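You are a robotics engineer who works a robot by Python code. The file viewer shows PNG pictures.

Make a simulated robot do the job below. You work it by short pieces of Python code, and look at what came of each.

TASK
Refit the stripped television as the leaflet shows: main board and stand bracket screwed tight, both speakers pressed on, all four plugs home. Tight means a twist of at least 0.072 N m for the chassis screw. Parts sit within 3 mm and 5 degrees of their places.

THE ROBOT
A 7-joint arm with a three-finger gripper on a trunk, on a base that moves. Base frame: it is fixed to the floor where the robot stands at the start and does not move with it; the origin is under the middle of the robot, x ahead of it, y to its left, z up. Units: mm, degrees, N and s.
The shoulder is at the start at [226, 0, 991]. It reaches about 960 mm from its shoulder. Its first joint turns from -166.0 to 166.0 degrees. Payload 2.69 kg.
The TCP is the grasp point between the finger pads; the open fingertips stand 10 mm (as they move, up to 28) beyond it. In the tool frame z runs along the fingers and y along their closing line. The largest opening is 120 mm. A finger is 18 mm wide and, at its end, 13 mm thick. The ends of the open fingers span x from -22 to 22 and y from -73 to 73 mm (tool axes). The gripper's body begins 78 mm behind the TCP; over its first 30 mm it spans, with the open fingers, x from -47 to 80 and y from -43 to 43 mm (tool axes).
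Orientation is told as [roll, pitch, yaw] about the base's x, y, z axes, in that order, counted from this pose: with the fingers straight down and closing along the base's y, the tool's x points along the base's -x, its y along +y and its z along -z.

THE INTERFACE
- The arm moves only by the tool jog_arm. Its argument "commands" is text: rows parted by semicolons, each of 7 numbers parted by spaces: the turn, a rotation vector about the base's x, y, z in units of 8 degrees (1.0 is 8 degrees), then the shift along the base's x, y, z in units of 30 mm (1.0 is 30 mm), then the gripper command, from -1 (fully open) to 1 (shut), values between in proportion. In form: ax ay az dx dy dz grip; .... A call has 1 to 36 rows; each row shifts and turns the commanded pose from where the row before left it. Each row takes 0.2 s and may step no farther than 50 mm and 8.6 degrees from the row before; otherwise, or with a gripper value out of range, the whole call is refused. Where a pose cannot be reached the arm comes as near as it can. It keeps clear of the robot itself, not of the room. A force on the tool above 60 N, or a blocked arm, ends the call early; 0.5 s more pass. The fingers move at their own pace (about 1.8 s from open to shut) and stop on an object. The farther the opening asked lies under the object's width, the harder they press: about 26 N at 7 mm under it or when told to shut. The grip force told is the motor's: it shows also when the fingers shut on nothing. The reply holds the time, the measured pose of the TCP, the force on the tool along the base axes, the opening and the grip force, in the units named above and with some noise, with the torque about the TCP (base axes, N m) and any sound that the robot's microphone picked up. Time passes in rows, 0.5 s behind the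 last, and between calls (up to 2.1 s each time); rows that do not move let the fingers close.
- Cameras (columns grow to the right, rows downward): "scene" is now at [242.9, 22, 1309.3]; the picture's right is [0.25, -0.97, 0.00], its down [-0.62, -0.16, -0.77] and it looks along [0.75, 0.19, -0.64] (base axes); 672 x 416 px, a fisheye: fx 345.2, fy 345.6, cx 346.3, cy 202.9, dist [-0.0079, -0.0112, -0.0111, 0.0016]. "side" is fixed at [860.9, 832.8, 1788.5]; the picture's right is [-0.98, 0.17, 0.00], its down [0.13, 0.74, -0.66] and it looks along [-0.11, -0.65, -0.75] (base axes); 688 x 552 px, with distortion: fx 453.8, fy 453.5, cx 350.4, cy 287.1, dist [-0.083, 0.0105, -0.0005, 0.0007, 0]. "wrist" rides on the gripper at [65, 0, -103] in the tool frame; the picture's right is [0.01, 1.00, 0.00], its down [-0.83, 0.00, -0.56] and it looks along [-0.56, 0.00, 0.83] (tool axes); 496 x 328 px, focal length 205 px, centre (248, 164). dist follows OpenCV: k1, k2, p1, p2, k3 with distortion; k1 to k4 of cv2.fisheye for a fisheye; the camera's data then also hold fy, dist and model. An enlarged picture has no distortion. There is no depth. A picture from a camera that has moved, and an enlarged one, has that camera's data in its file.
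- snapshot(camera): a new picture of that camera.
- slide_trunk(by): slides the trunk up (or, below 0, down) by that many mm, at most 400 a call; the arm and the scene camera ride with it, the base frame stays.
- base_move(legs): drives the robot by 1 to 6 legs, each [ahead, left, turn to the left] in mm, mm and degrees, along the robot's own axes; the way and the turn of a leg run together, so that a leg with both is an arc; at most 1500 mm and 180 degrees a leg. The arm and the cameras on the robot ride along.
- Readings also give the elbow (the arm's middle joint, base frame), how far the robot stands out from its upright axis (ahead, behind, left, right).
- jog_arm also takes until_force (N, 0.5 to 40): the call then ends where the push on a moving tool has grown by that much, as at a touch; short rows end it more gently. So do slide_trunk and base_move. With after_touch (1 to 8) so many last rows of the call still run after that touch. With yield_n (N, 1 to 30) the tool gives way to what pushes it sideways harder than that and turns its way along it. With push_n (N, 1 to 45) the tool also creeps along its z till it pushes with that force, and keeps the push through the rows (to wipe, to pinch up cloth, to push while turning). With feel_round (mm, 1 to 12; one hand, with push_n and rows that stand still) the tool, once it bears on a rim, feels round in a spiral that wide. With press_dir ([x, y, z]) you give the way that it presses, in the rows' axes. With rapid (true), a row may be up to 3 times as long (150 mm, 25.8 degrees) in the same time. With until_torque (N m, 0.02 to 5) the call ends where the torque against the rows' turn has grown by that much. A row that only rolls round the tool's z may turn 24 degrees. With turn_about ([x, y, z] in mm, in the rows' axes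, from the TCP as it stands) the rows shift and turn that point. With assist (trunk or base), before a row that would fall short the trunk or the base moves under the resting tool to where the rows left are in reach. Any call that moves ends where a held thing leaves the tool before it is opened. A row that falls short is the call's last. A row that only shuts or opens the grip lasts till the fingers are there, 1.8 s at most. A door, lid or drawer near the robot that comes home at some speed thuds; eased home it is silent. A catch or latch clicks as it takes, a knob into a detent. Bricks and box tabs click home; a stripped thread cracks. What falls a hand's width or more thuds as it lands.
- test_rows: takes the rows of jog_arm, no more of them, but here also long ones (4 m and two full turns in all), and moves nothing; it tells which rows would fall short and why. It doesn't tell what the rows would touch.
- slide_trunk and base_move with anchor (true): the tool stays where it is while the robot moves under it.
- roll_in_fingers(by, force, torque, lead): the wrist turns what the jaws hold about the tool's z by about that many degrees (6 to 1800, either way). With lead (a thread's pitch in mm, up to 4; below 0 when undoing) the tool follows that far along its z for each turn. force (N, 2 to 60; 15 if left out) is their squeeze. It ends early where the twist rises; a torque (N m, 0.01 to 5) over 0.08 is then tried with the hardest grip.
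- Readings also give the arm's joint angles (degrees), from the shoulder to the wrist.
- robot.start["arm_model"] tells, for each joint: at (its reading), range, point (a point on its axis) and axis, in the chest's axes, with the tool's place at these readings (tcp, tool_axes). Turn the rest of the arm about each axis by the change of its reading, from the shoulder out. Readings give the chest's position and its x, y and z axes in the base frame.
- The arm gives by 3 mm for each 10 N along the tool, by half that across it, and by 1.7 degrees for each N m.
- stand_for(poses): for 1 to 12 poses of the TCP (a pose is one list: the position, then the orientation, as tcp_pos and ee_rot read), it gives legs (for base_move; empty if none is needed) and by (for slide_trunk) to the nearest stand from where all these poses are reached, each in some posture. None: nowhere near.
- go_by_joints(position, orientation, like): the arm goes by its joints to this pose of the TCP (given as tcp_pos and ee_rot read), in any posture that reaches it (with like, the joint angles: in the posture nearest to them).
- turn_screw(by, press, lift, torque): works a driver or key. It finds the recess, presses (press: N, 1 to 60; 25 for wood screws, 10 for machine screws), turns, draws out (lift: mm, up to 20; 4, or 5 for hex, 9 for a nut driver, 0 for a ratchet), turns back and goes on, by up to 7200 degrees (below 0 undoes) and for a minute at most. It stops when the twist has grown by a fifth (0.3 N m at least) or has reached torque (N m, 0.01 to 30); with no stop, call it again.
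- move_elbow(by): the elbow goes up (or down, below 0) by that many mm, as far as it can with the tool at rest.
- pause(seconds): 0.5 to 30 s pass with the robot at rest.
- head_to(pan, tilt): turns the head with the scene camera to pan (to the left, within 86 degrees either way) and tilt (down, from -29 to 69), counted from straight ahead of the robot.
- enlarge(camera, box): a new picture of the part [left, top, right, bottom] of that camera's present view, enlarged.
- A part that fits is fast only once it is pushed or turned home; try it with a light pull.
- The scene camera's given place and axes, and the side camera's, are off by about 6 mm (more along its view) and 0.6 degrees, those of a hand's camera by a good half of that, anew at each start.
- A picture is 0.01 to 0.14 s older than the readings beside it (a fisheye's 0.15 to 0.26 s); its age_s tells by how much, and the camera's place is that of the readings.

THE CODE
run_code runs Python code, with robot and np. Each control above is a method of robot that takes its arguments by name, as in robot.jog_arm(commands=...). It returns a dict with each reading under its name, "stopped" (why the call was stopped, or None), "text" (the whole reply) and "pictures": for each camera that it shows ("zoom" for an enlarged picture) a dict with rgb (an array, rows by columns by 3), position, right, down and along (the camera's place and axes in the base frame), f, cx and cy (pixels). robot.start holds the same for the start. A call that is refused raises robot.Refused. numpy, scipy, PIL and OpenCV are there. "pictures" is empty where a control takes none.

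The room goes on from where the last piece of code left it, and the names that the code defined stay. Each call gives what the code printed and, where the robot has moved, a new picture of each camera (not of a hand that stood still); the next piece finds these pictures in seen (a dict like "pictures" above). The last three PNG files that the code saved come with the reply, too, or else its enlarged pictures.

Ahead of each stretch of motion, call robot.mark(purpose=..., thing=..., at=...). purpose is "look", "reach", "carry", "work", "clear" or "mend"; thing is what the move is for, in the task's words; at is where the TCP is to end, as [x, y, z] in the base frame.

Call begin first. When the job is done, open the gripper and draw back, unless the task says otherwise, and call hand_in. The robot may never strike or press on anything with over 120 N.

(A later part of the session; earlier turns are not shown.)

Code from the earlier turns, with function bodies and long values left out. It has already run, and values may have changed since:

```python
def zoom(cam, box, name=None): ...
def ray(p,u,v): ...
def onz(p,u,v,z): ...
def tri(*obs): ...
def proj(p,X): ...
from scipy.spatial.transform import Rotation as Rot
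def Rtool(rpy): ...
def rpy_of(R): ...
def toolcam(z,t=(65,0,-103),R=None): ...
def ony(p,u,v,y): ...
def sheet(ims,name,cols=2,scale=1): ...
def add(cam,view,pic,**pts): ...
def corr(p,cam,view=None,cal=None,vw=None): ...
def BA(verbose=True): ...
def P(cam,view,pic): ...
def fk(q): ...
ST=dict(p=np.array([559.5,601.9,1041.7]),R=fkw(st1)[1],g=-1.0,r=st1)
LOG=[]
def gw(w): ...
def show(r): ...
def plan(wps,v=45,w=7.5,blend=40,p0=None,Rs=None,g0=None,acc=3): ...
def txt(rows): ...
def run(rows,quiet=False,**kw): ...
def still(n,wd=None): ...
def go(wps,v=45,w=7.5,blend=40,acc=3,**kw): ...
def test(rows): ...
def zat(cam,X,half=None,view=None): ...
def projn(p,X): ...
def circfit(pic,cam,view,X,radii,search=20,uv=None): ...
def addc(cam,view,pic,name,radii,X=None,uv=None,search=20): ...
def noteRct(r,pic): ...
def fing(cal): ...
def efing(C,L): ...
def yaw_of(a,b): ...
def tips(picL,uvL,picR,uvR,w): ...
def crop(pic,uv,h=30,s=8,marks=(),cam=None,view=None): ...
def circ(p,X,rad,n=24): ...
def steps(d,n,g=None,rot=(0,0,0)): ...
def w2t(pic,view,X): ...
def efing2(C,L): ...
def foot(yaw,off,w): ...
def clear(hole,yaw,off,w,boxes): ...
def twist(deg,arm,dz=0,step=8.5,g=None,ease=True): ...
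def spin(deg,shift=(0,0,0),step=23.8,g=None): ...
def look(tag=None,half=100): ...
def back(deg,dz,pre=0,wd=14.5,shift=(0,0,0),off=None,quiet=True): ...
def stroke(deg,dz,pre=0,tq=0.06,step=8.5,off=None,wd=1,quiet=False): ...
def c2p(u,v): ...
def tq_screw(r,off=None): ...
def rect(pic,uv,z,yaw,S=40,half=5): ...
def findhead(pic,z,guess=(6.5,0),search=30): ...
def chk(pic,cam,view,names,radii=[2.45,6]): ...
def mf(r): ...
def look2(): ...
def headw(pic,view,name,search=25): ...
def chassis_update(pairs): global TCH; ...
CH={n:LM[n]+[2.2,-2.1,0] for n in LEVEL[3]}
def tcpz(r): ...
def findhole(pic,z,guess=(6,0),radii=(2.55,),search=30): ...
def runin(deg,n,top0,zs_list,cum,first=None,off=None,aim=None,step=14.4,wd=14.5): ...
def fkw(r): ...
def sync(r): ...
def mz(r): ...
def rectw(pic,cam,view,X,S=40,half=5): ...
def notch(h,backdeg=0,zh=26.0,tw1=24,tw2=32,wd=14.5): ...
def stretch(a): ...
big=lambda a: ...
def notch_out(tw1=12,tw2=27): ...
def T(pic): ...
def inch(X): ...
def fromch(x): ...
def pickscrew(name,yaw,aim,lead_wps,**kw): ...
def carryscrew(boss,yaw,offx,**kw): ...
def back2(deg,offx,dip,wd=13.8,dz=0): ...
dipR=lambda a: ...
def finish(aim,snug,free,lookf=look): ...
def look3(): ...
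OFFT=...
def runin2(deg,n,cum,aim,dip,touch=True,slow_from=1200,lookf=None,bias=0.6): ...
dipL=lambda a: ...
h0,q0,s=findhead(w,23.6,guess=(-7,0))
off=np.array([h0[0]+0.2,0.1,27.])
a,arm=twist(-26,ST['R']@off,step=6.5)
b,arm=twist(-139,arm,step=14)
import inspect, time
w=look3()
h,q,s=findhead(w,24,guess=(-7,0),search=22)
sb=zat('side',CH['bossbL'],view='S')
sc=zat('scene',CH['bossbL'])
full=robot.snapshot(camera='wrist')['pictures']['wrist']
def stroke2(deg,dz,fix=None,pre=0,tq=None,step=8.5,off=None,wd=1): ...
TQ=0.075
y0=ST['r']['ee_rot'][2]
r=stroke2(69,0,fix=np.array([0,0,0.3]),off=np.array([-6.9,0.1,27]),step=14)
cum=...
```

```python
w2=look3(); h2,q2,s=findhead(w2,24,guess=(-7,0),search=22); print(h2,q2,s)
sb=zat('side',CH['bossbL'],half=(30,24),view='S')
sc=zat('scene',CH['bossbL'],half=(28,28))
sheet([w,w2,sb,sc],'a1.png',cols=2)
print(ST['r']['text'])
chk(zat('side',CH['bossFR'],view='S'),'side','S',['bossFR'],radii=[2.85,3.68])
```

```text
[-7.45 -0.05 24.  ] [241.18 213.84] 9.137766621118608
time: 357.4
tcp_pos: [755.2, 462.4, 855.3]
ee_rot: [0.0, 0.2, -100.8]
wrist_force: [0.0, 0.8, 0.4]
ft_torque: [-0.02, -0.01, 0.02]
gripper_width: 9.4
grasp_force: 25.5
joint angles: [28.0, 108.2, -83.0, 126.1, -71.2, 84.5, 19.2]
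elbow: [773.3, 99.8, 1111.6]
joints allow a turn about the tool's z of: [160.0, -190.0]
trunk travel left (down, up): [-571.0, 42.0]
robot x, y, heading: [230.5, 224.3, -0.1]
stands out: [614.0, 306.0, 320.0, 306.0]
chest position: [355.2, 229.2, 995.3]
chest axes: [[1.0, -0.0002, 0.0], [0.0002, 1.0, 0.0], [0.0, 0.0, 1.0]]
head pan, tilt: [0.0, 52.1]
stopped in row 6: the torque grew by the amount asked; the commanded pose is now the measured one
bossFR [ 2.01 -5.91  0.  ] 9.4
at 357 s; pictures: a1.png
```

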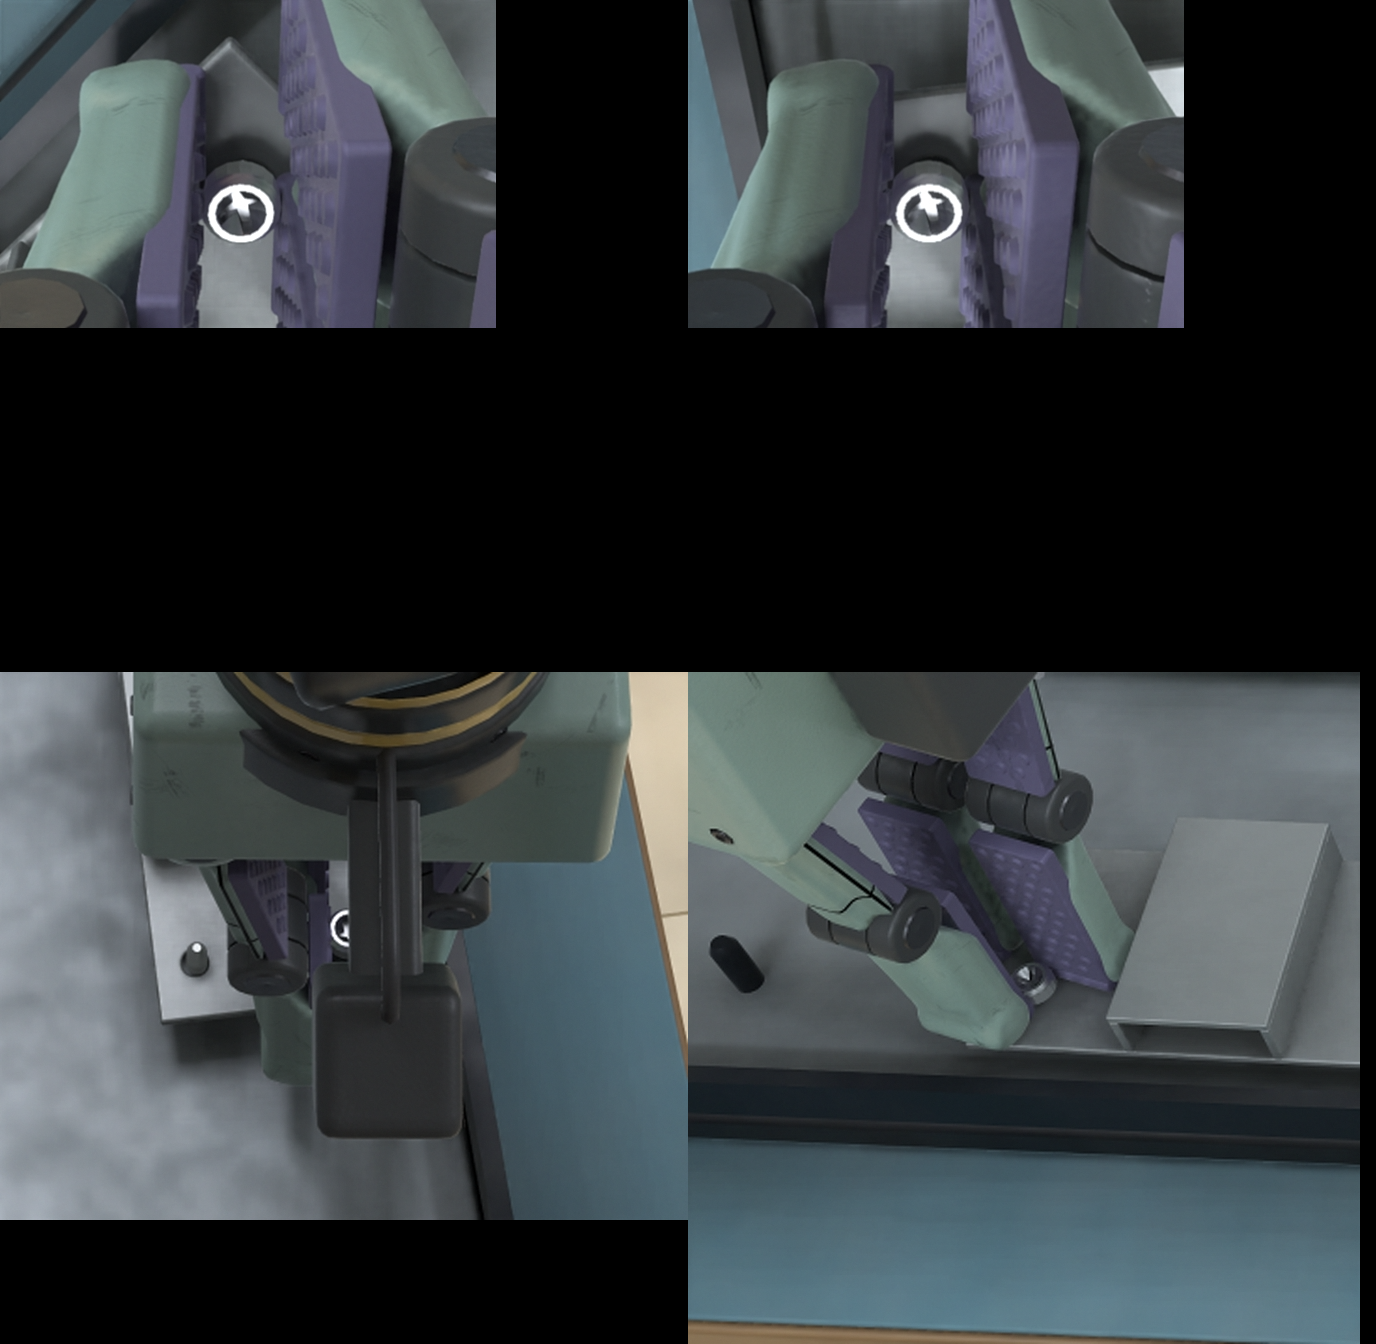

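```python
ps=P('scene',None,sc)
print(CH)
hd=onz(ps,1028-688,975-672,831.0); print('head top',hd)
b=onz(ps,1128-688,1047-672,827); print('hump foot',b, inch(b))
for zz in (836,837,838,839,840,841):
    print(zz,inch(onz(ps,1109-688,1021-672,zz)),inch(onz(ps,1270-688,1029-672,zz)),inch(onz(ps,1178-688,819-672,zz)))
print(inch(hd), inch(onz(ps,1283-688,1057-672,827)))
for L in LOG[-30:]:
    r=L[2]; print(r['time'],r['chest position'],r['trunk travel left (down, up)'],r['tcp_pos'],fkw(r)[0],r['ee_rot'])
```

```text
{'bossNR': array([854.46, 334.28, 825.12]), 'bossFR': array([960.2 , 328.86, 825.03]), 'bossbL': array([752.92, 456.8 , 824.98]), 'bossbR': array([748.73, 375.07, 824.99]), 'pinbL': array([782.63, 455.25, 824.97]), 'pinbR': array([778.62, 373.59, 824.98]), 'pinFL': array([967.83, 480.99, 825.  ]), 'pinNL': array([861.91, 486.41, 825.08])}
head top [755.56 458.03 831.  ]
hump foot [739.94 433.96 827.  ] [-11.78  17.46   2.02]
836 [-10.78  19.02  11.02] [-11.16 -15.4   11.02] [41.54 18.87 11.02]
837 [-11.35  18.54  12.02] [-11.73 -15.81  12.02] [40.86 18.38 12.02]
838 [-11.93  18.05  13.02] [-12.3  -16.22  13.02] [40.17 17.9  13.02]
839 [-12.5   17.57  14.02] [-12.88 -16.63  14.02] [39.48 17.41 14.02]
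840 [-13.07  17.08  15.02] [-13.45 -17.04  15.02] [38.8  16.93 15.02]
841 [-13.64  16.6   16.02] [-14.02 -17.45  16.02] [38.11 16.45 16.02]
[ 2.63 42.28  6.02] [-12.69 -16.21   2.02]
291.0 [356.0, 229.6, 993.7] [-570.0, 43.0] [752.3, 368.6, 855.8] [752.57 368.59 853.13] [-0.2, -0.2, -64.8]
294.5 [355.7, 229.5, 992.4] [-570.0, 43.0] [745.9, 381.5, 854.9] [745.94 380.68 853.58] [0.3, 0.0, 116.8]
297.0 [356.2, 229.3, 993.6] [-570.0, 43.0] [751.7, 368.2, 855.9] [752.3  367.92 853.64] [-0.1, -0.2, -64.5]
300.5 [356.0, 229.1, 993.3] [-570.0, 43.0] [745.1, 380.6, 856.0] [745.78 380.86 853.82] [0.0, 0.1, 116.9]
303.0 [356.5, 230.0, 992.5] [-570.0, 43.0] [751.6, 367.6, 856.8] [751.44 368.44 854.62] [-0.2, -0.2, -64.5]
306.4 [356.3, 230.4, 992.9] [-570.0, 43.0] [746.0, 379.6, 854.7] [745.7  380.98 852.91] [0.2, 0.0, 117.2]
308.9 [356.3, 230.7, 992.5] [-570.0, 43.0] [752.4, 370.4, 855.2] [751.49 369.71 854.07] [-0.3, -0.3, -64.5]
311.1 [356.3, 230.7, 992.5] [-570.0, 43.0] [749.4, 368.7, 857.0] [749.28 367.68 854.1 ] [-0.2, -0.3, -88.1]
313.8 [356.2, 230.6, 992.8] [-570.0, 43.0] [747.9, 376.9, 855.7] [748.57 376.37 854.17] [0.0, -0.2, -159.9]
315.1 [356.2, 230.6, 992.8] [-570.0, 43.0] [749.3, 377.5, 855.1] [748.51 376.11 853.25] [0.0, -0.1, -159.8]
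317.4 [356.1, 230.2, 994.4] [-570.0, 43.0] [750.1, 377.1, 855.3] [749.38 377.38 852.  ] [-0.7, 0.0, 159.8]
319.8 [356.0, 230.0, 994.2] [-570.0, 43.0] [750.2, 374.3, 862.2] [751.26 374.71 859.21] [-0.2, -0.1, 120.1]
323.5 [357.0, 230.4, 993.4] [-570.0, 43.0] [870.0, -109.9, 853.7] [ 869.87 -110.47  852.21] [0.1, -0.1, -74.9]
324.7 [357.1, 230.4, 993.4] [-570.0, 43.0] [871.3, -108.7, 845.2] [ 871.27 -109.37  841.32] [0.0, -0.2, -74.9]
325.5 [356.9, 230.5, 993.5] [-570.0, 43.0] [870.0, -108.2, 845.0] [ 870.66 -109.71  843.3 ] [0.2, -0.4, -74.9]
326.4 [357.0, 230.4, 993.4] [-570.0, 43.0] [870.5, -107.9, 845.8] [ 870.51 -109.5   844.48] [0.2, -0.4, -74.9]
327.4 [357.0, 230.4, 993.4] [-570.0, 43.0] [871.2, -109.4, 843.0] [ 872.25 -109.85  840.01] [0.2, -0.4, -74.9]
328.2 [357.0, 230.4, 993.4] [-570.0, 43.0] [870.4, -110.9, 841.4] [ 870.87 -109.54  839.78] [0.2, -0.4, -74.9]
329.2 [357.0, 230.4, 993.4] [-570.0, 43.0] [871.7, -108.6, 841.0] [ 871.6  -109.99  839.93] [0.2, -0.4, -74.9]
334.1 [357.0, 230.4, 993.7] [-570.0, 43.0] [747.8, 455.9, 873.1] [746.68 455.43 871.81] [-0.2, 0.2, 17.1]
336.8 [357.0, 230.5, 993.7] [-570.0, 43.0] [746.8, 454.6, 856.9] [746.66 454.73 855.77] [-0.1, 0.3, 17.1]
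340.3 [357.1, 230.4, 993.8] [-570.0, 43.0] [755.3, 462.1, 858.1] [755.94 461.32 855.44] [0.0, 0.4, -118.3]
342.8 [356.0, 229.7, 993.1] [-570.0, 43.0] [748.2, 450.3, 857.0] [747.77 450.1  854.62] [-0.3, 0.4, 57.0]
343.9 [356.0, 229.7, 993.1] [-571.0, 42.0] [748.4, 450.6, 856.7] [747.92 449.72 854.32] [-0.3, 0.5, 56.8]
345.5 [356.0, 229.7, 993.2] [-571.0, 42.0] [747.8, 451.1, 857.5] [747.6  450.92 854.1 ] [0.0, 0.3, 46.6]
348.8 [356.1, 229.6, 993.3] [-571.0, 42.0] [755.3, 462.7, 856.8] [756.2  462.85 853.56] [-0.2, 0.4, -118.4]
351.1 [356.1, 229.6, 993.3] [-571.0, 42.0] [746.4, 453.3, 857.3] [746.51 454.99 854.38] [-0.1, 0.3, 19.8]
352.9 [356.0, 229.6, 993.3] [-571.0, 42.0] [746.7, 453.6, 854.9] [747.45 454.81 852.68] [-0.1, 0.4, 19.5]
355.3 [356.0, 229.6, 993.3] [-571.0, 42.0] [749.0, 460.8, 855.3] [748.59 461.37 852.32] [-0.3, 0.4, -48.7]
357.4 [355.2, 229.2, 995.3] [-571.0, 42.0] [755.2, 462.4, 855.3] [753.77 462.34 851.12] [0.0, 0.2, -100.8]
at 357 s; pictures: none, as the robot has not moved
```

```python
def fkw(r):
    p,R,_=fk(r['joint angles']); A=np.array(r['chest axes']).T; c=np.array(r['chest position'])
    return c+A@p, A@R
def hgt():
    sc=zat('scene',(CH['bossbL']+CH['bossbR'])/2,half=(34,34)); ps=P('scene',None,sc)
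    XR=CH['bossbR']+[0,0,5]; XL=CH['bossbL']+[0,0,6.5]
    qR,sR=circfit(sc,'scene',None,XR,[2.85,3.68],search=18); d=qR-projn(ps,XR)[0]
    qL,sL=circfit(sc,'scene',None,XL,[2.85,3.68],search=10,uv=projn(ps,XL)[0]+d)
    zs=np.arange(2,12,0.05); e=[np.linalg.norm(projn(ps,CH['bossbL']+[0,0,z])[0]+d-qL) for z in zs]
    print('left head above right',round(zs[np.argmin(e)]-5,2),'res px',round(min(e),1),sR,sL)
    return sc,qR,qL
sc,qR,qL=hgt()
sheet([crop(sc,qL,h=50,s=6,marks=[qL]),crop(sc,qR,h=50,s=6,marks=[qR])],'a1.png')
```

```text
left head above right 4.0 res px 3.4 3.410969586973424 3.18259054370459
at 357 s; pictures: a1.png
```

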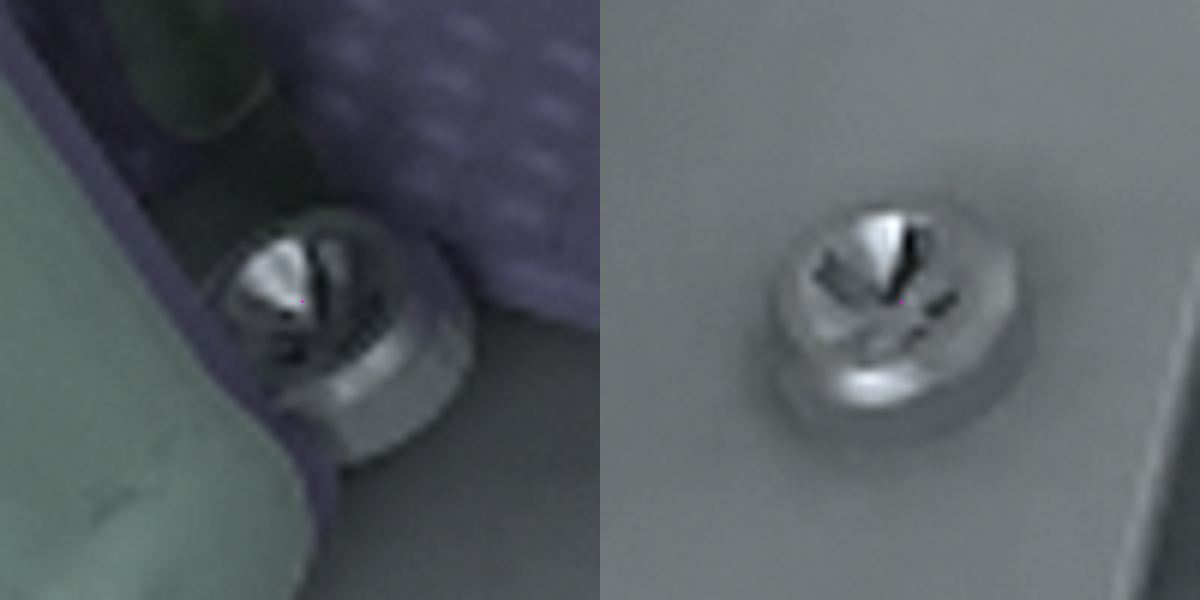

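```python
TQ=0.11
# first return stroke is shorter, as the last one ended at -101 degrees
def runin3(n,cum,aim=-7.0,hi=20,lo=-118,bias=0.2,step=11.5):
    off=np.array([aim+bias,0.1,27.]); pics=[]
    for i in range(n):
        r=back2(hi-rpy_of(ST['R'])[2],off[0],lambda a:0)
        wa=look3(); h,q,s=findhead(wa,23.2+0.8*cum/360,guess=(aim,0),search=22); e=np.array([h[0]-aim,h[1],0]); zf=mz(r); Fz=r['wrist_force']
        if np.linalg.norm(e)>2.4: print('off',h,zf); pics+=[(wa,q)]; break
        fix=ST['R']@(e*0.7) if (abs(e[0])>0.7 or abs(e[1])>0.7) else None
        y0=r['ee_rot'][2]; r=stroke2(hi-lo,0,fix=fix,step=step,off=off); wb=look3(); pics+=[(wa,q),(wb,q)]
        cum+=(y0-r['ee_rot'][2])%360
        print(i,'head',h,'zfree',round(zf,1),Fz,'z',round(mz(r),1),'yaw',r['ee_rot'],'F',r['wrist_force'],'T',r['ft_torque'],'w',r['gripper_width'],r['grasp_force'],'cum',round(cum),r['stopped'],[l for l in r['text'].split('\n') if 'sound' in l or 'heard' in l])
        if r['stopped'] or r['gripper_width']<8 or np.linalg.norm(r['wrist_force'])>7: break
    sheet([crop(w,(245,int(q[1])-15),h=75,s=2) for w,q in pics],'a1.png',cols=6)
    return cum
cum=runin3(3,cum)
```

```text
0 head [-7.4  -0.37 24.16] zfree 855.7 [-0.5, 1.2, -0.5] z 854.5 yaw [-0.2, 0.5, -112.0] F [-1.9, 1.2, 0.4] T [0.04, -0.03, 0.01] w 9.1 25.7 cum 562 stopped in row 13: the torque grew by the amount asked; the commanded pose is now the measured one []
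at 364 s; pictures: scene, wrist, side, a1.png
```

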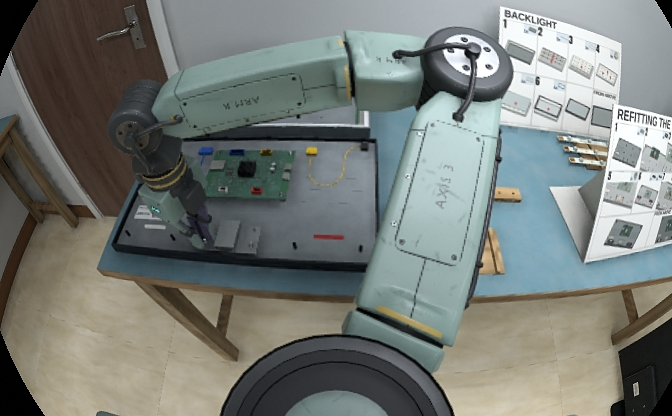

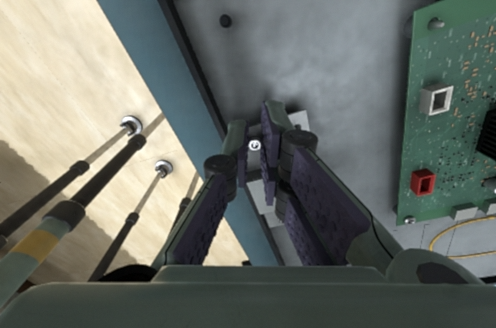

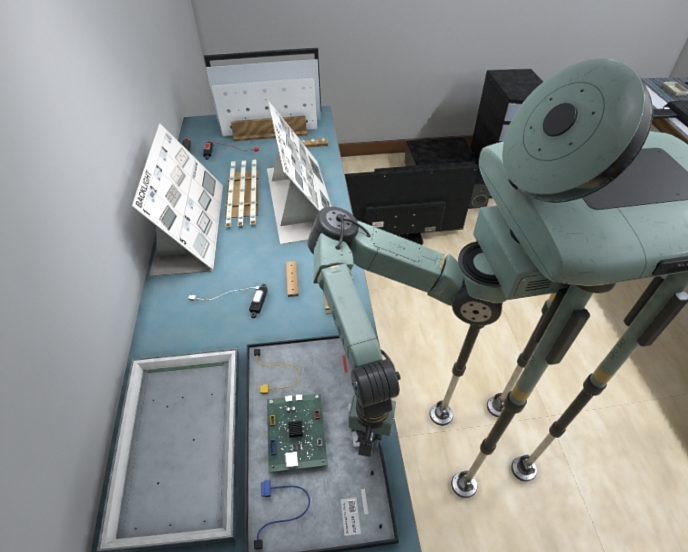

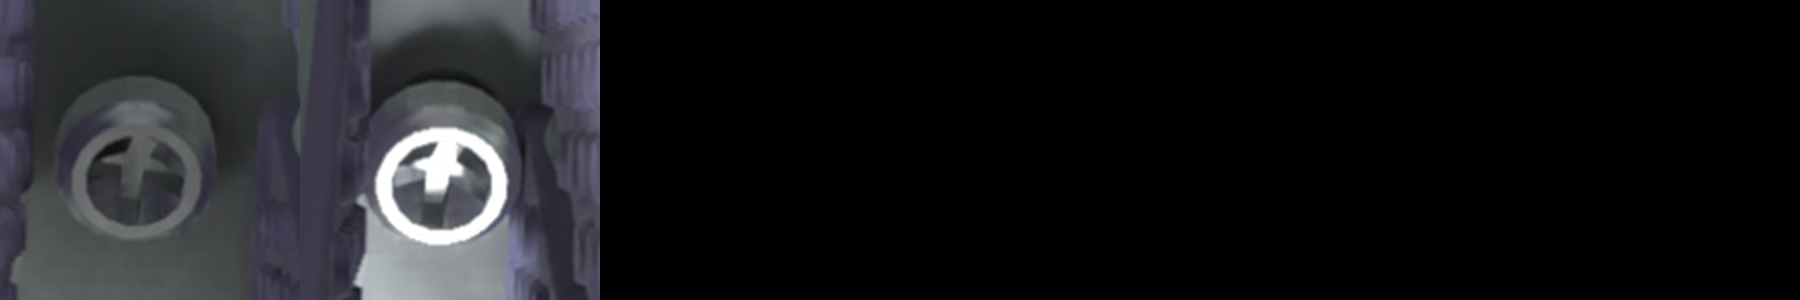

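```python
def back3(hi,offx,wd=13.8,dz=0,lev=(0.1,-0.15)):
    off=np.array([offx,0.1,27.]); c=ST['p']+ST['R']@off; pp=ST['p'].copy(); RR=ST['R']; rows=still(1,wd); a0=np.array(rpy_of(ST['R'])); a1=np.array([*lev,hi]); n=int(np.ceil((hi-a0[2])/22.5))
    for k in range(1,n+1):
        R=Rtool(a0+(a1-a0)*k/n) if False else Rot.from_euler('z',(a1[2]-a0[2])*k/n,degrees=True).as_matrix()@ST['R']
        # take the lean out on the way
        zt=Rot.from_rotvec(np.radians([lev[0],lev[1],0])).apply([0,0,-1]); zw=ST['R'][:,2]*(1-k/n)+zt*k/n
        R=Rot.from_rotvec(np.cross(R[:,2],zw/np.linalg.norm(zw))).as_matrix()@R
        p=c-R@off+[0,0,dz*k/n]
        rows.append(np.r_[np.degrees(Rot.from_matrix(R@RR.T).as_rotvec())/8,(p-pp)/30,gw(wd)]); pp,RR=p,R
    return run(rows,rapid=True,quiet=True)
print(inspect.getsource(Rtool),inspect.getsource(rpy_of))
print(ST['R'][:,2], Rtool(ST['r']['ee_rot'])[:,2], fkw(ST['r'])[1][:,2])
for L in LOG[-14:]: print(L[1][:,2]*57.3,fkw(L[2])[1][:,2]*57.3,Rtool(L[2]['ee_rot'])[:,2]*57.3,L[2]['ee_rot'])
```

```text
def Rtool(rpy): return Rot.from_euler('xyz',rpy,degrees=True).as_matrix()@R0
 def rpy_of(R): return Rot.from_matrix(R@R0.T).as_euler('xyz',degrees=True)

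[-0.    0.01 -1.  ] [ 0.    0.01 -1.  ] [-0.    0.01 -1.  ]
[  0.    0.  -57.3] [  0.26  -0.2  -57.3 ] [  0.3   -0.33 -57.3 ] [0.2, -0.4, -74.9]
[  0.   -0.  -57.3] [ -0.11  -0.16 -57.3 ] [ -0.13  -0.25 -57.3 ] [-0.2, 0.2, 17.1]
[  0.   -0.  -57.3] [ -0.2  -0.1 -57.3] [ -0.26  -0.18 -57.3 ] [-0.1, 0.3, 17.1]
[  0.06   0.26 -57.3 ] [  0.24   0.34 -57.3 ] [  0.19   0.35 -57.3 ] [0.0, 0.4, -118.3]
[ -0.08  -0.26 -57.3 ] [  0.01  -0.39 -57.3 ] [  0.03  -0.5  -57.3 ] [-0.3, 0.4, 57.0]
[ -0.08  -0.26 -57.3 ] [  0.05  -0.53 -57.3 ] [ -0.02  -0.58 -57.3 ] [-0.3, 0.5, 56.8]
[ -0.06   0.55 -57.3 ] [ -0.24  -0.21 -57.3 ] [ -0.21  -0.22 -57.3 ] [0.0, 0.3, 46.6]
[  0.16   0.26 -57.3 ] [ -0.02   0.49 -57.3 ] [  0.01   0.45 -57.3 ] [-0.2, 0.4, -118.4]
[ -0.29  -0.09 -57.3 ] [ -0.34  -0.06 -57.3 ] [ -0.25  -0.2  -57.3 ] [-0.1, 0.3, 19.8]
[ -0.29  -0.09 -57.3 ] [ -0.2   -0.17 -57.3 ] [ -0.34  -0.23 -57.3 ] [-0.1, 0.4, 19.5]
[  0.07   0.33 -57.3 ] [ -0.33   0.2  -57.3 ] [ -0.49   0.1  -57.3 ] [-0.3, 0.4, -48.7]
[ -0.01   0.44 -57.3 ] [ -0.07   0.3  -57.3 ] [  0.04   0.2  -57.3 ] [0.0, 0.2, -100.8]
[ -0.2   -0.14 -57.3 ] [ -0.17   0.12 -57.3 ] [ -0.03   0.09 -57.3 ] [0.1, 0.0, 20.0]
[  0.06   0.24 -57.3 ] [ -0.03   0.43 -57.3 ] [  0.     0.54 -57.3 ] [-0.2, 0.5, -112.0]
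at 364 s; pictures: none, as the robot has not moved
```

```python
def runin3(n,cum,aim=-7.0,hi=22,lo=-116,bias=0.2,step=13.9,up=0):
    off=np.array([aim+bias,0.1,27.]); pics=[]
    for i in range(n):
        r=back3(hi,off[0],dz=(up if i==0 else 0),lev=(0,0))
        wa=look3(); h,q,s=findhead(wa,23.2+0.8*cum/360,guess=(aim,0),search=22); e=np.array([h[0]-aim,h[1],0]); zf=mz(r); Fz=r['wrist_force']
        if np.linalg.norm(e)>2.4: print('off',h,zf); pics+=[(wa,q)]; break
        fix=ST['R']@(e*0.7) if (abs(e[0])>0.7 or abs(e[1])>0.7) else None
        y0=r['ee_rot'][2]; r=stroke2(hi-lo,0,fix=fix,step=step,off=off); wb=look3(); pics+=[(wa,q),(wb,q)]
        cum+=(y0-r['ee_rot'][2])%360
        print(i,'head',h,'zfree',round(zf,1),Fz,'z',round(mz(r),1),'yaw',r['ee_rot'],'F',r['wrist_force'],'T',r['ft_torque'],'w',r['gripper_width'],r['grasp_force'],'cum',round(cum),r['stopped'],[l for l in r['text'].split('\n') if 'sound' in l or 'heard' in l])
        if r['stopped'] or r['gripper_width']<8 or np.linalg.norm(r['wrist_force'])>7: break
    sheet([crop(w,(245,int(q[1])-15),h=75,s=2) for w,q in pics],'a1.png',cols=6)
    return cum
cum=runin3(3,cum,up=0.7)
```

```text
0 head [-7.81 -0.88 24.45] zfree 855.6 [0.2, 1.7, 1.3] z 855.4 yaw [0.0, 0.2, -115.9] F [-2.1, 0.2, 0.0] T [-0.05, 0.03, -0.01] w 9.3 25.9 cum 701 None []
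1 head [-7.02 -0.13 24.76] zfree 855.9 [-0.2, 1.9, 0.9] z 854.6 yaw [-0.1, 0.0, -116.1] F [-4.3, 1.6, 0.3] T [0.12, 0.05, -0.02] w 9.1 25.6 cum 839 None []
2 head [-6.28  0.04 25.06] zfree 856.0 [-1.3, 1.7, 0.1] z 854.6 yaw [0.0, 0.0, -115.6] F [-1.2, -1.4, 0.0] T [-0.09, -0.01, -0.03] w 8.6 26.2 cum 977 None []
at 381 s; pictures: scene, wrist, side, a1.png
```

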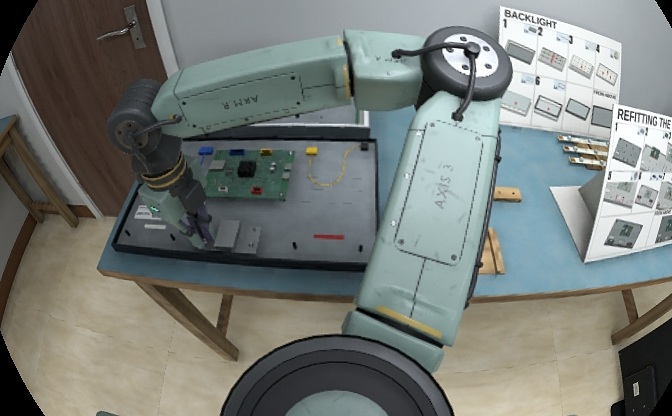

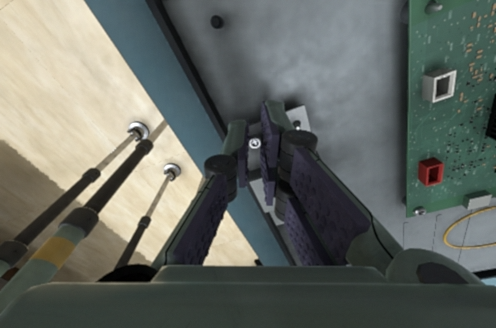

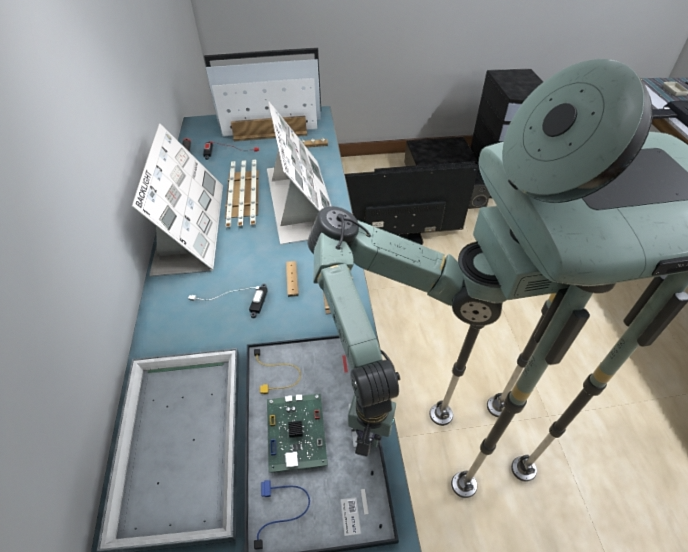

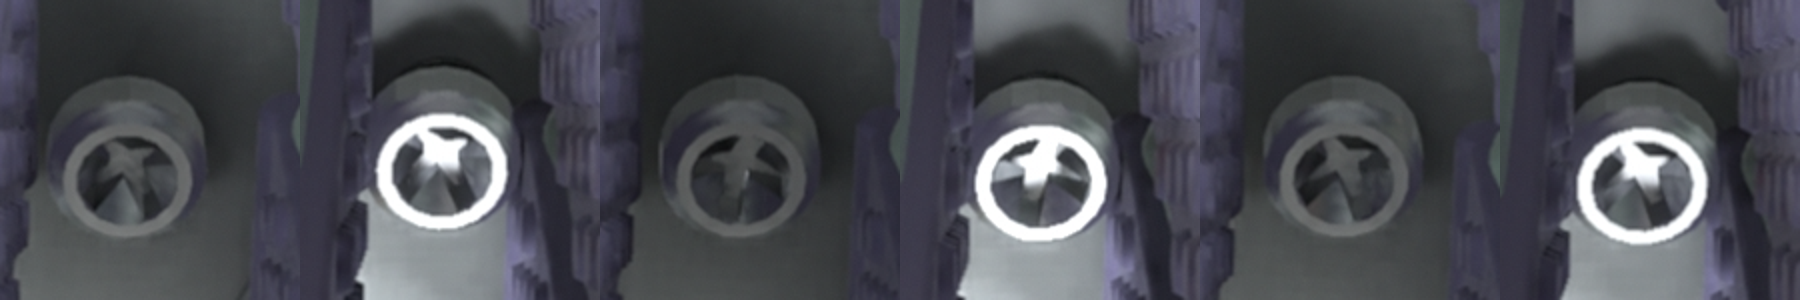

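```python
cum=runin3(2,cum,aim=-7.1,bias=0.3)
sc,qR,qL=hgt()
sheet([crop(sc,qL,h=50,s=5,marks=[qL]),crop(sc,qR,h=50,s=5,marks=[qR])],'a2.png')
```

```text
0 head [-7.32  0.52 25.37] zfree 855.4 [-1.1, 2.9, -0.3] z 854.5 yaw [0.1, 0.3, -115.9] F [-0.6, 2.3, 0.4] T [0.04, 0.06, -0.01] w 8.8 25.7 cum 1115 None []
1 head [-7.31  0.1  25.68] zfree 855.1 [-0.1, 1.6, 0.4] z 854.1 yaw [-0.2, 0.1, -116.1] F [0.9, 1.7, 0.6] T [0.05, 0.05, -0.01] w 9.1 26.0 cum 1253 None []
left head above right 0.6 res px 8.9 3.4094117325822912 3.4310098421501767
at 391 s; pictures: scene, wrist, side, a1.png, a2.png
```

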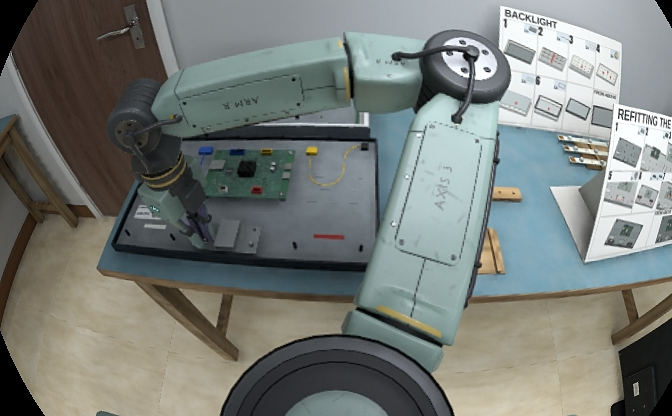

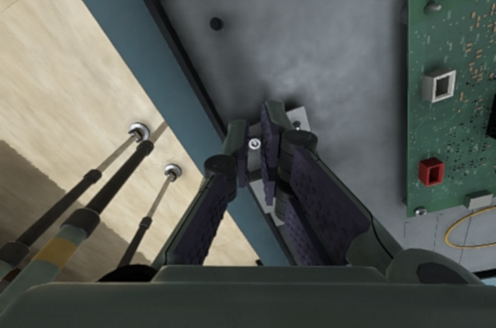

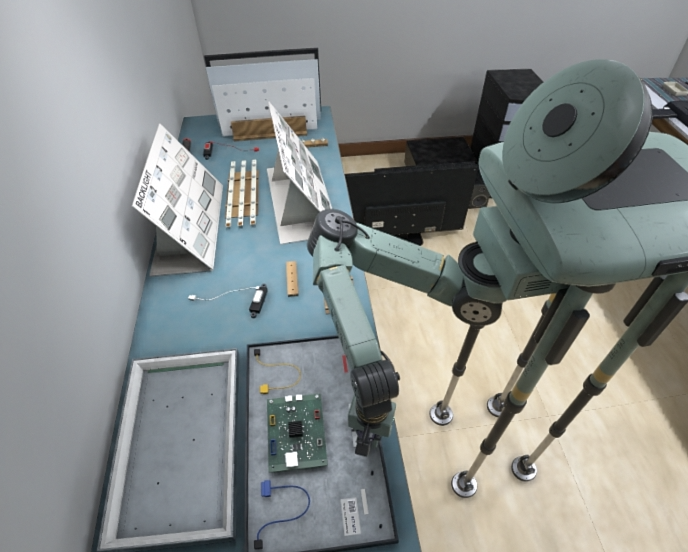

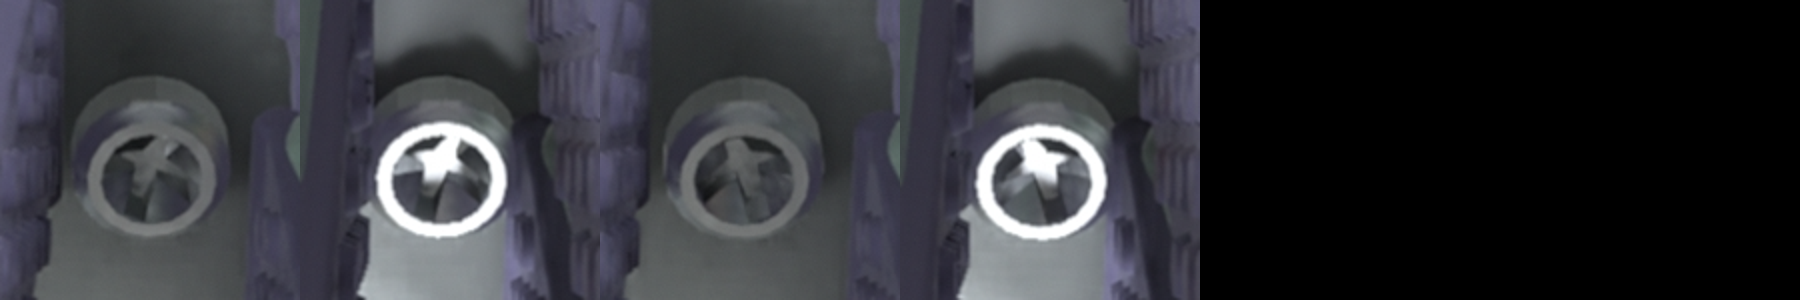

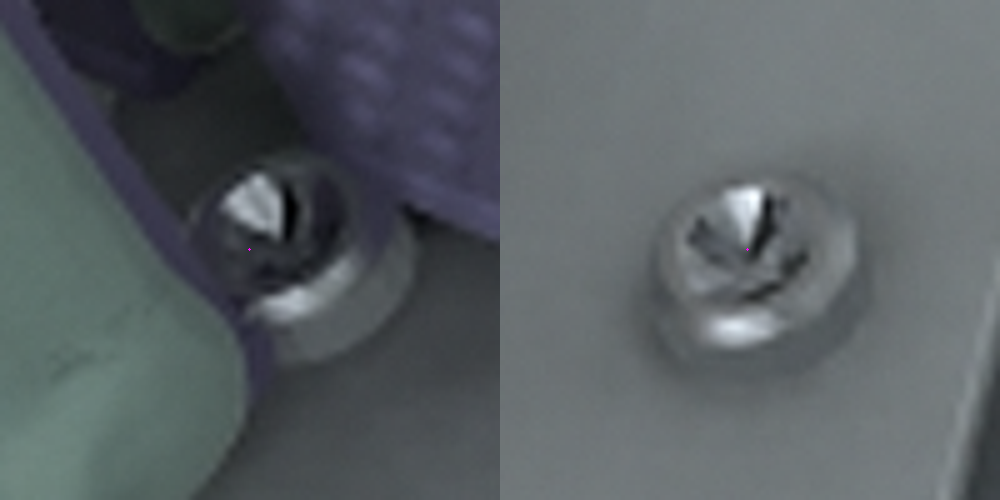

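```python
TQ=0.065
cum=runin3(2,cum,aim=-7.1,bias=0.3,step=8.5)
```

```text
0 head [-8.    0.05 25.98] zfree 854.7 [-0.9, 2.3, 1.1] z 854.2 yaw [-0.1, -0.1, -116.1] F [-3.8, -2.2, 0.2] T [-0.01, 0.06, -0.02] w 8.7 26.7 cum 1392 None []
1 head [-6.39 -0.36 26.29] zfree 855.1 [-1.0, 2.2, -0.5] z 854.5 yaw [0.2, -0.1, -44.0] F [0.2, 0.0, 0.2] T [0.01, -0.05, -0.01] w 8.8 26.2 cum 1458 stopped in row 11: the torque grew by the amount asked; the commanded pose is now the measured one []
at 405 s; pictures: scene, wrist, side, a1.png
```

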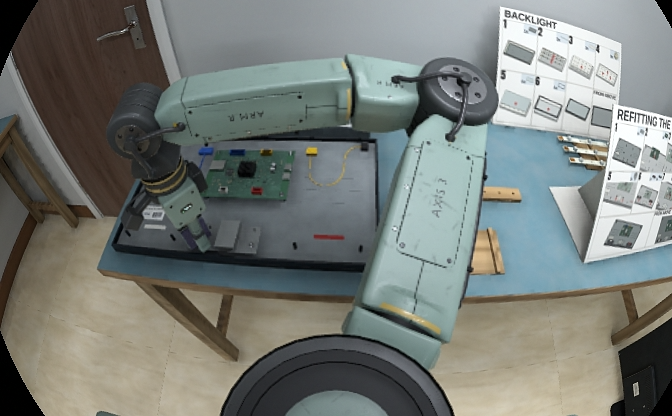

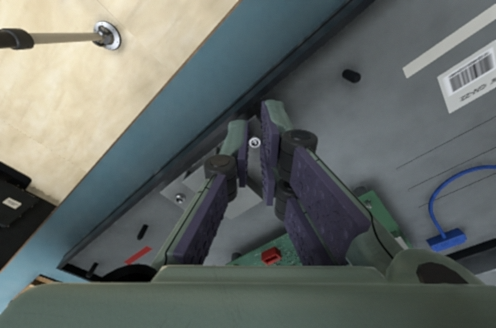

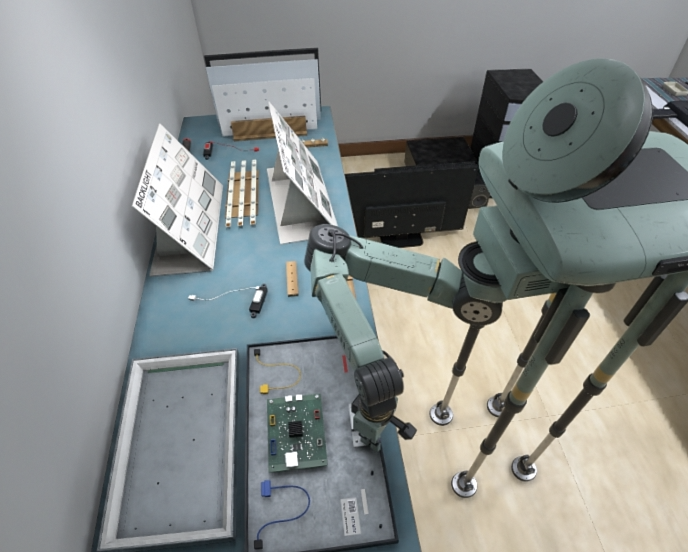

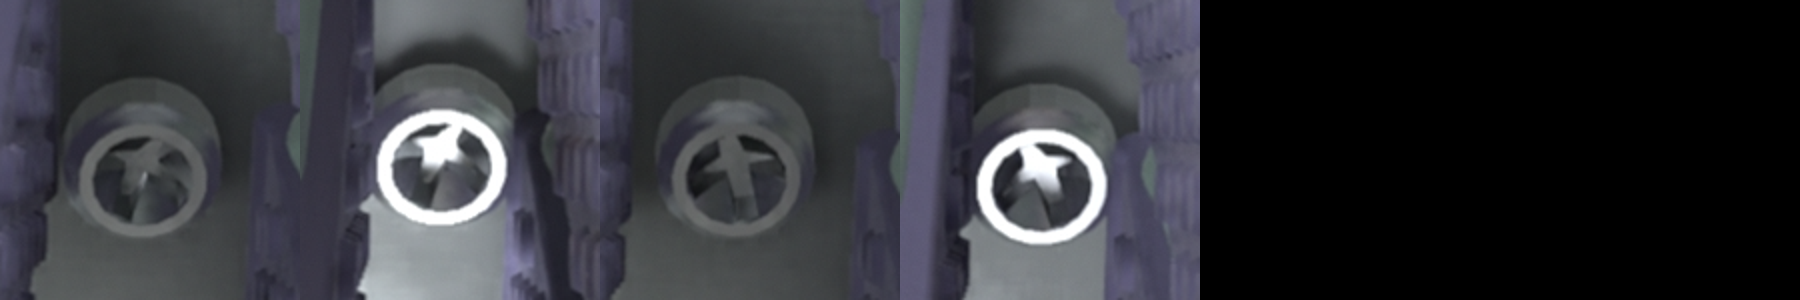

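```python
ims=[]
w=look3(); h,q,s=findhead(w,26.4,guess=(-6.5,0),search=20); ims.append(rect(w,q,26.4,ST['r']['ee_rot'][2])); print(h)
off=np.array([h[0]+0.3,0.1,27.]); c=ST['p']+ST['R']@off
a,arm=twist(-30,ST['R']@off,step=7.5)
y1=rpy_of(ST['R'])[2]-30; pp=c-arm; b=[]; n=6
for k in range(1,n+1):
    y=y1+(46-y1)*k/n; R=Rot.from_euler('z',y-y1-30,degrees=True).as_matrix()@ST['R']
    o=np.array([np.interp(y,[-32,10],[off[0],0.2]),np.interp(y,[26,46],[0.1,1.2]),27]); p=c-R@o+[0,0,0.8*k/n]
    b.append(np.r_[0,0,(46-y1)/n/8,(p-pp)/30,gw(13.8)]); pp=p
r=run(a+still(1)+still(1,13.8)+b,rapid=True)
r=run(steps([0,0,-3],6),until_force=1.5,quiet=True); print('touch',mz(r),r['stopped'])
wa=look2(); h0,q0,s=findhead(wa,26.2,guess=(0,1.2),search=22); ims.append(rect(wa,q0,26.2,r['ee_rot'][2])); print('head',h0,s,r['ee_rot'])
sheet(ims+[wa],'a1.png',cols=3)
```

```text
[-6.93 -0.05 26.4 ]
t 408.3 tcp [755.0, 454.1, 856.1] [0.3, 0.2, 46.2] fk [754.55 455.29 854.94] [ 0.27  0.12 46.25] cmd [754.69 455.15 855.35] [ 0.21 -0.02 46.  ] 
  F [0.4, 0.3, 0.4] T [0.03, -0.02, -0.02] w 13.6 gf 0.0 q [26.9, 95.3, -76.6, 126.7, -77.4, 97.3, -125.0] elbow [791.6, 100.0, 1038.5] stop: None
  >> joints allow a turn about the tool's z of: [300.0, -50.0]
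touch 855.1082333535809 stopped in row 2: the force on the tool changed by as much as was asked; the commanded pose now lies on the row's line, as far along as the tool got
head [-0.38  1.63 26.2 ] 3.352842414533337 [0.3, 0.2, 46.1]
at 409 s; pictures: scene, wrist, side, a1.png
```

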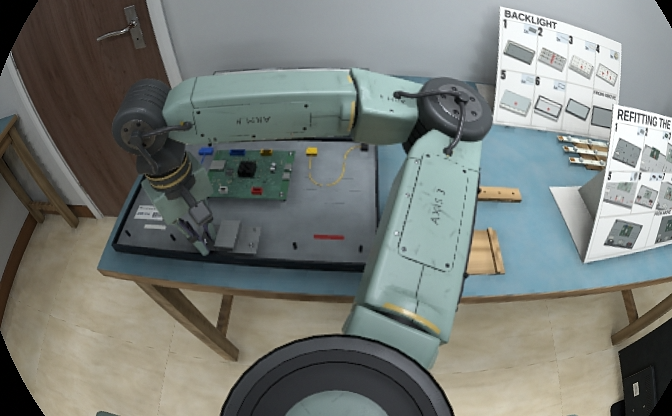

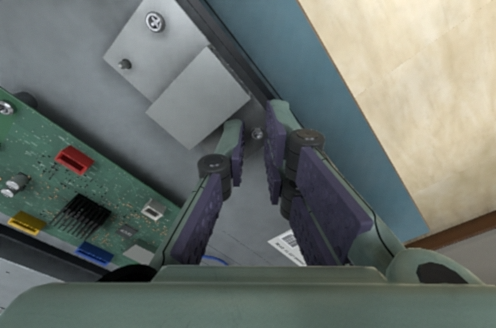

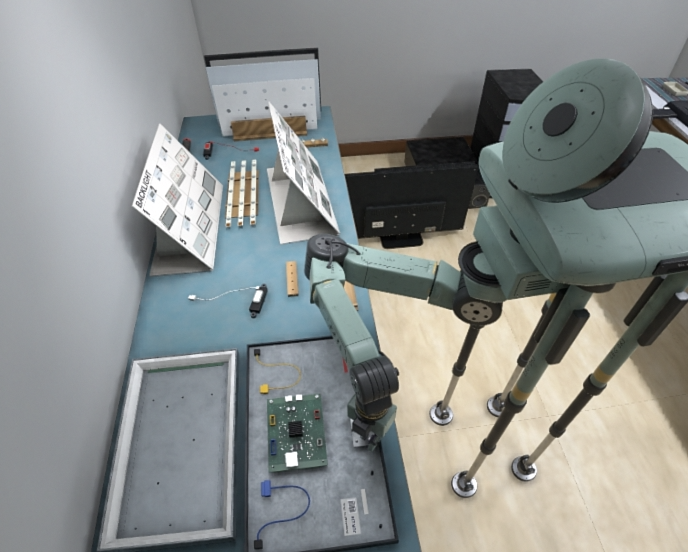

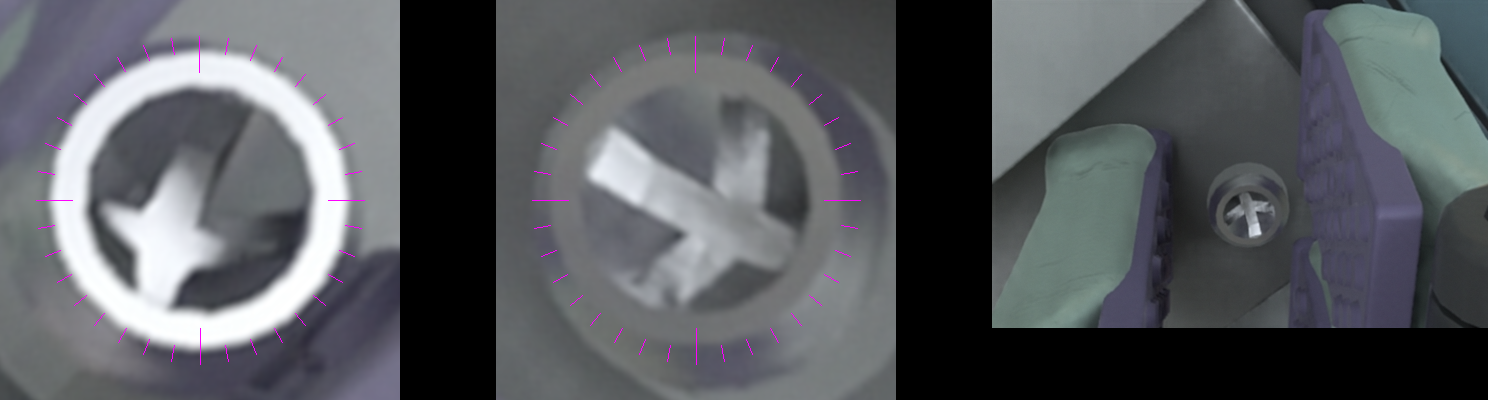

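```python
a,arm=twist(-40,ST['R']@np.array([0.2,2.2,27]),step=8,g=0)
r=run(steps([0,0,-0.3],1)+still(1,0)+a,until_torque=0.10)
wa=look2(); h0,q0,s=findhead(wa,26.2,guess=(0,2),search=22); ims.append(rect(wa,q0,26.2,r['ee_rot'][2])); print('head',h0,s,r['ee_rot'])
sheet(ims+[wa],'a1.png',cols=4)
```

```text
t 410.8 tcp [755.5, 452.8, 855.5] [0.1, 0.2, 43.6] fk [755.33 454.19 854.01] [ 0.07  0.21 43.71] cmd [753.44 454.53 854.85] [0.3  0.09 6.07] 
  F [4.2, -3.9, -0.5] T [-0.1, -0.09, 0.0] w 0.0 gf 21.5 q [27.0, 95.6, -76.9, 126.7, -77.4, 97.1, -122.6] elbow [788.7, 96.6, 1036.5] stop: stopped in row 4: the torque grew by the amount asked; the commanded pose is now the measured one
  >> joints allow a turn about the tool's z of: [300.0, -50.0]
  >> stopped in row 4: the torque grew by the amount asked; the commanded pose is now the measured one
head [-1.45  2.36 26.2 ] 1.6583683793540247 [0.1, 0.2, 43.6]
at 411 s; pictures: scene, wrist, side, a1.png
```

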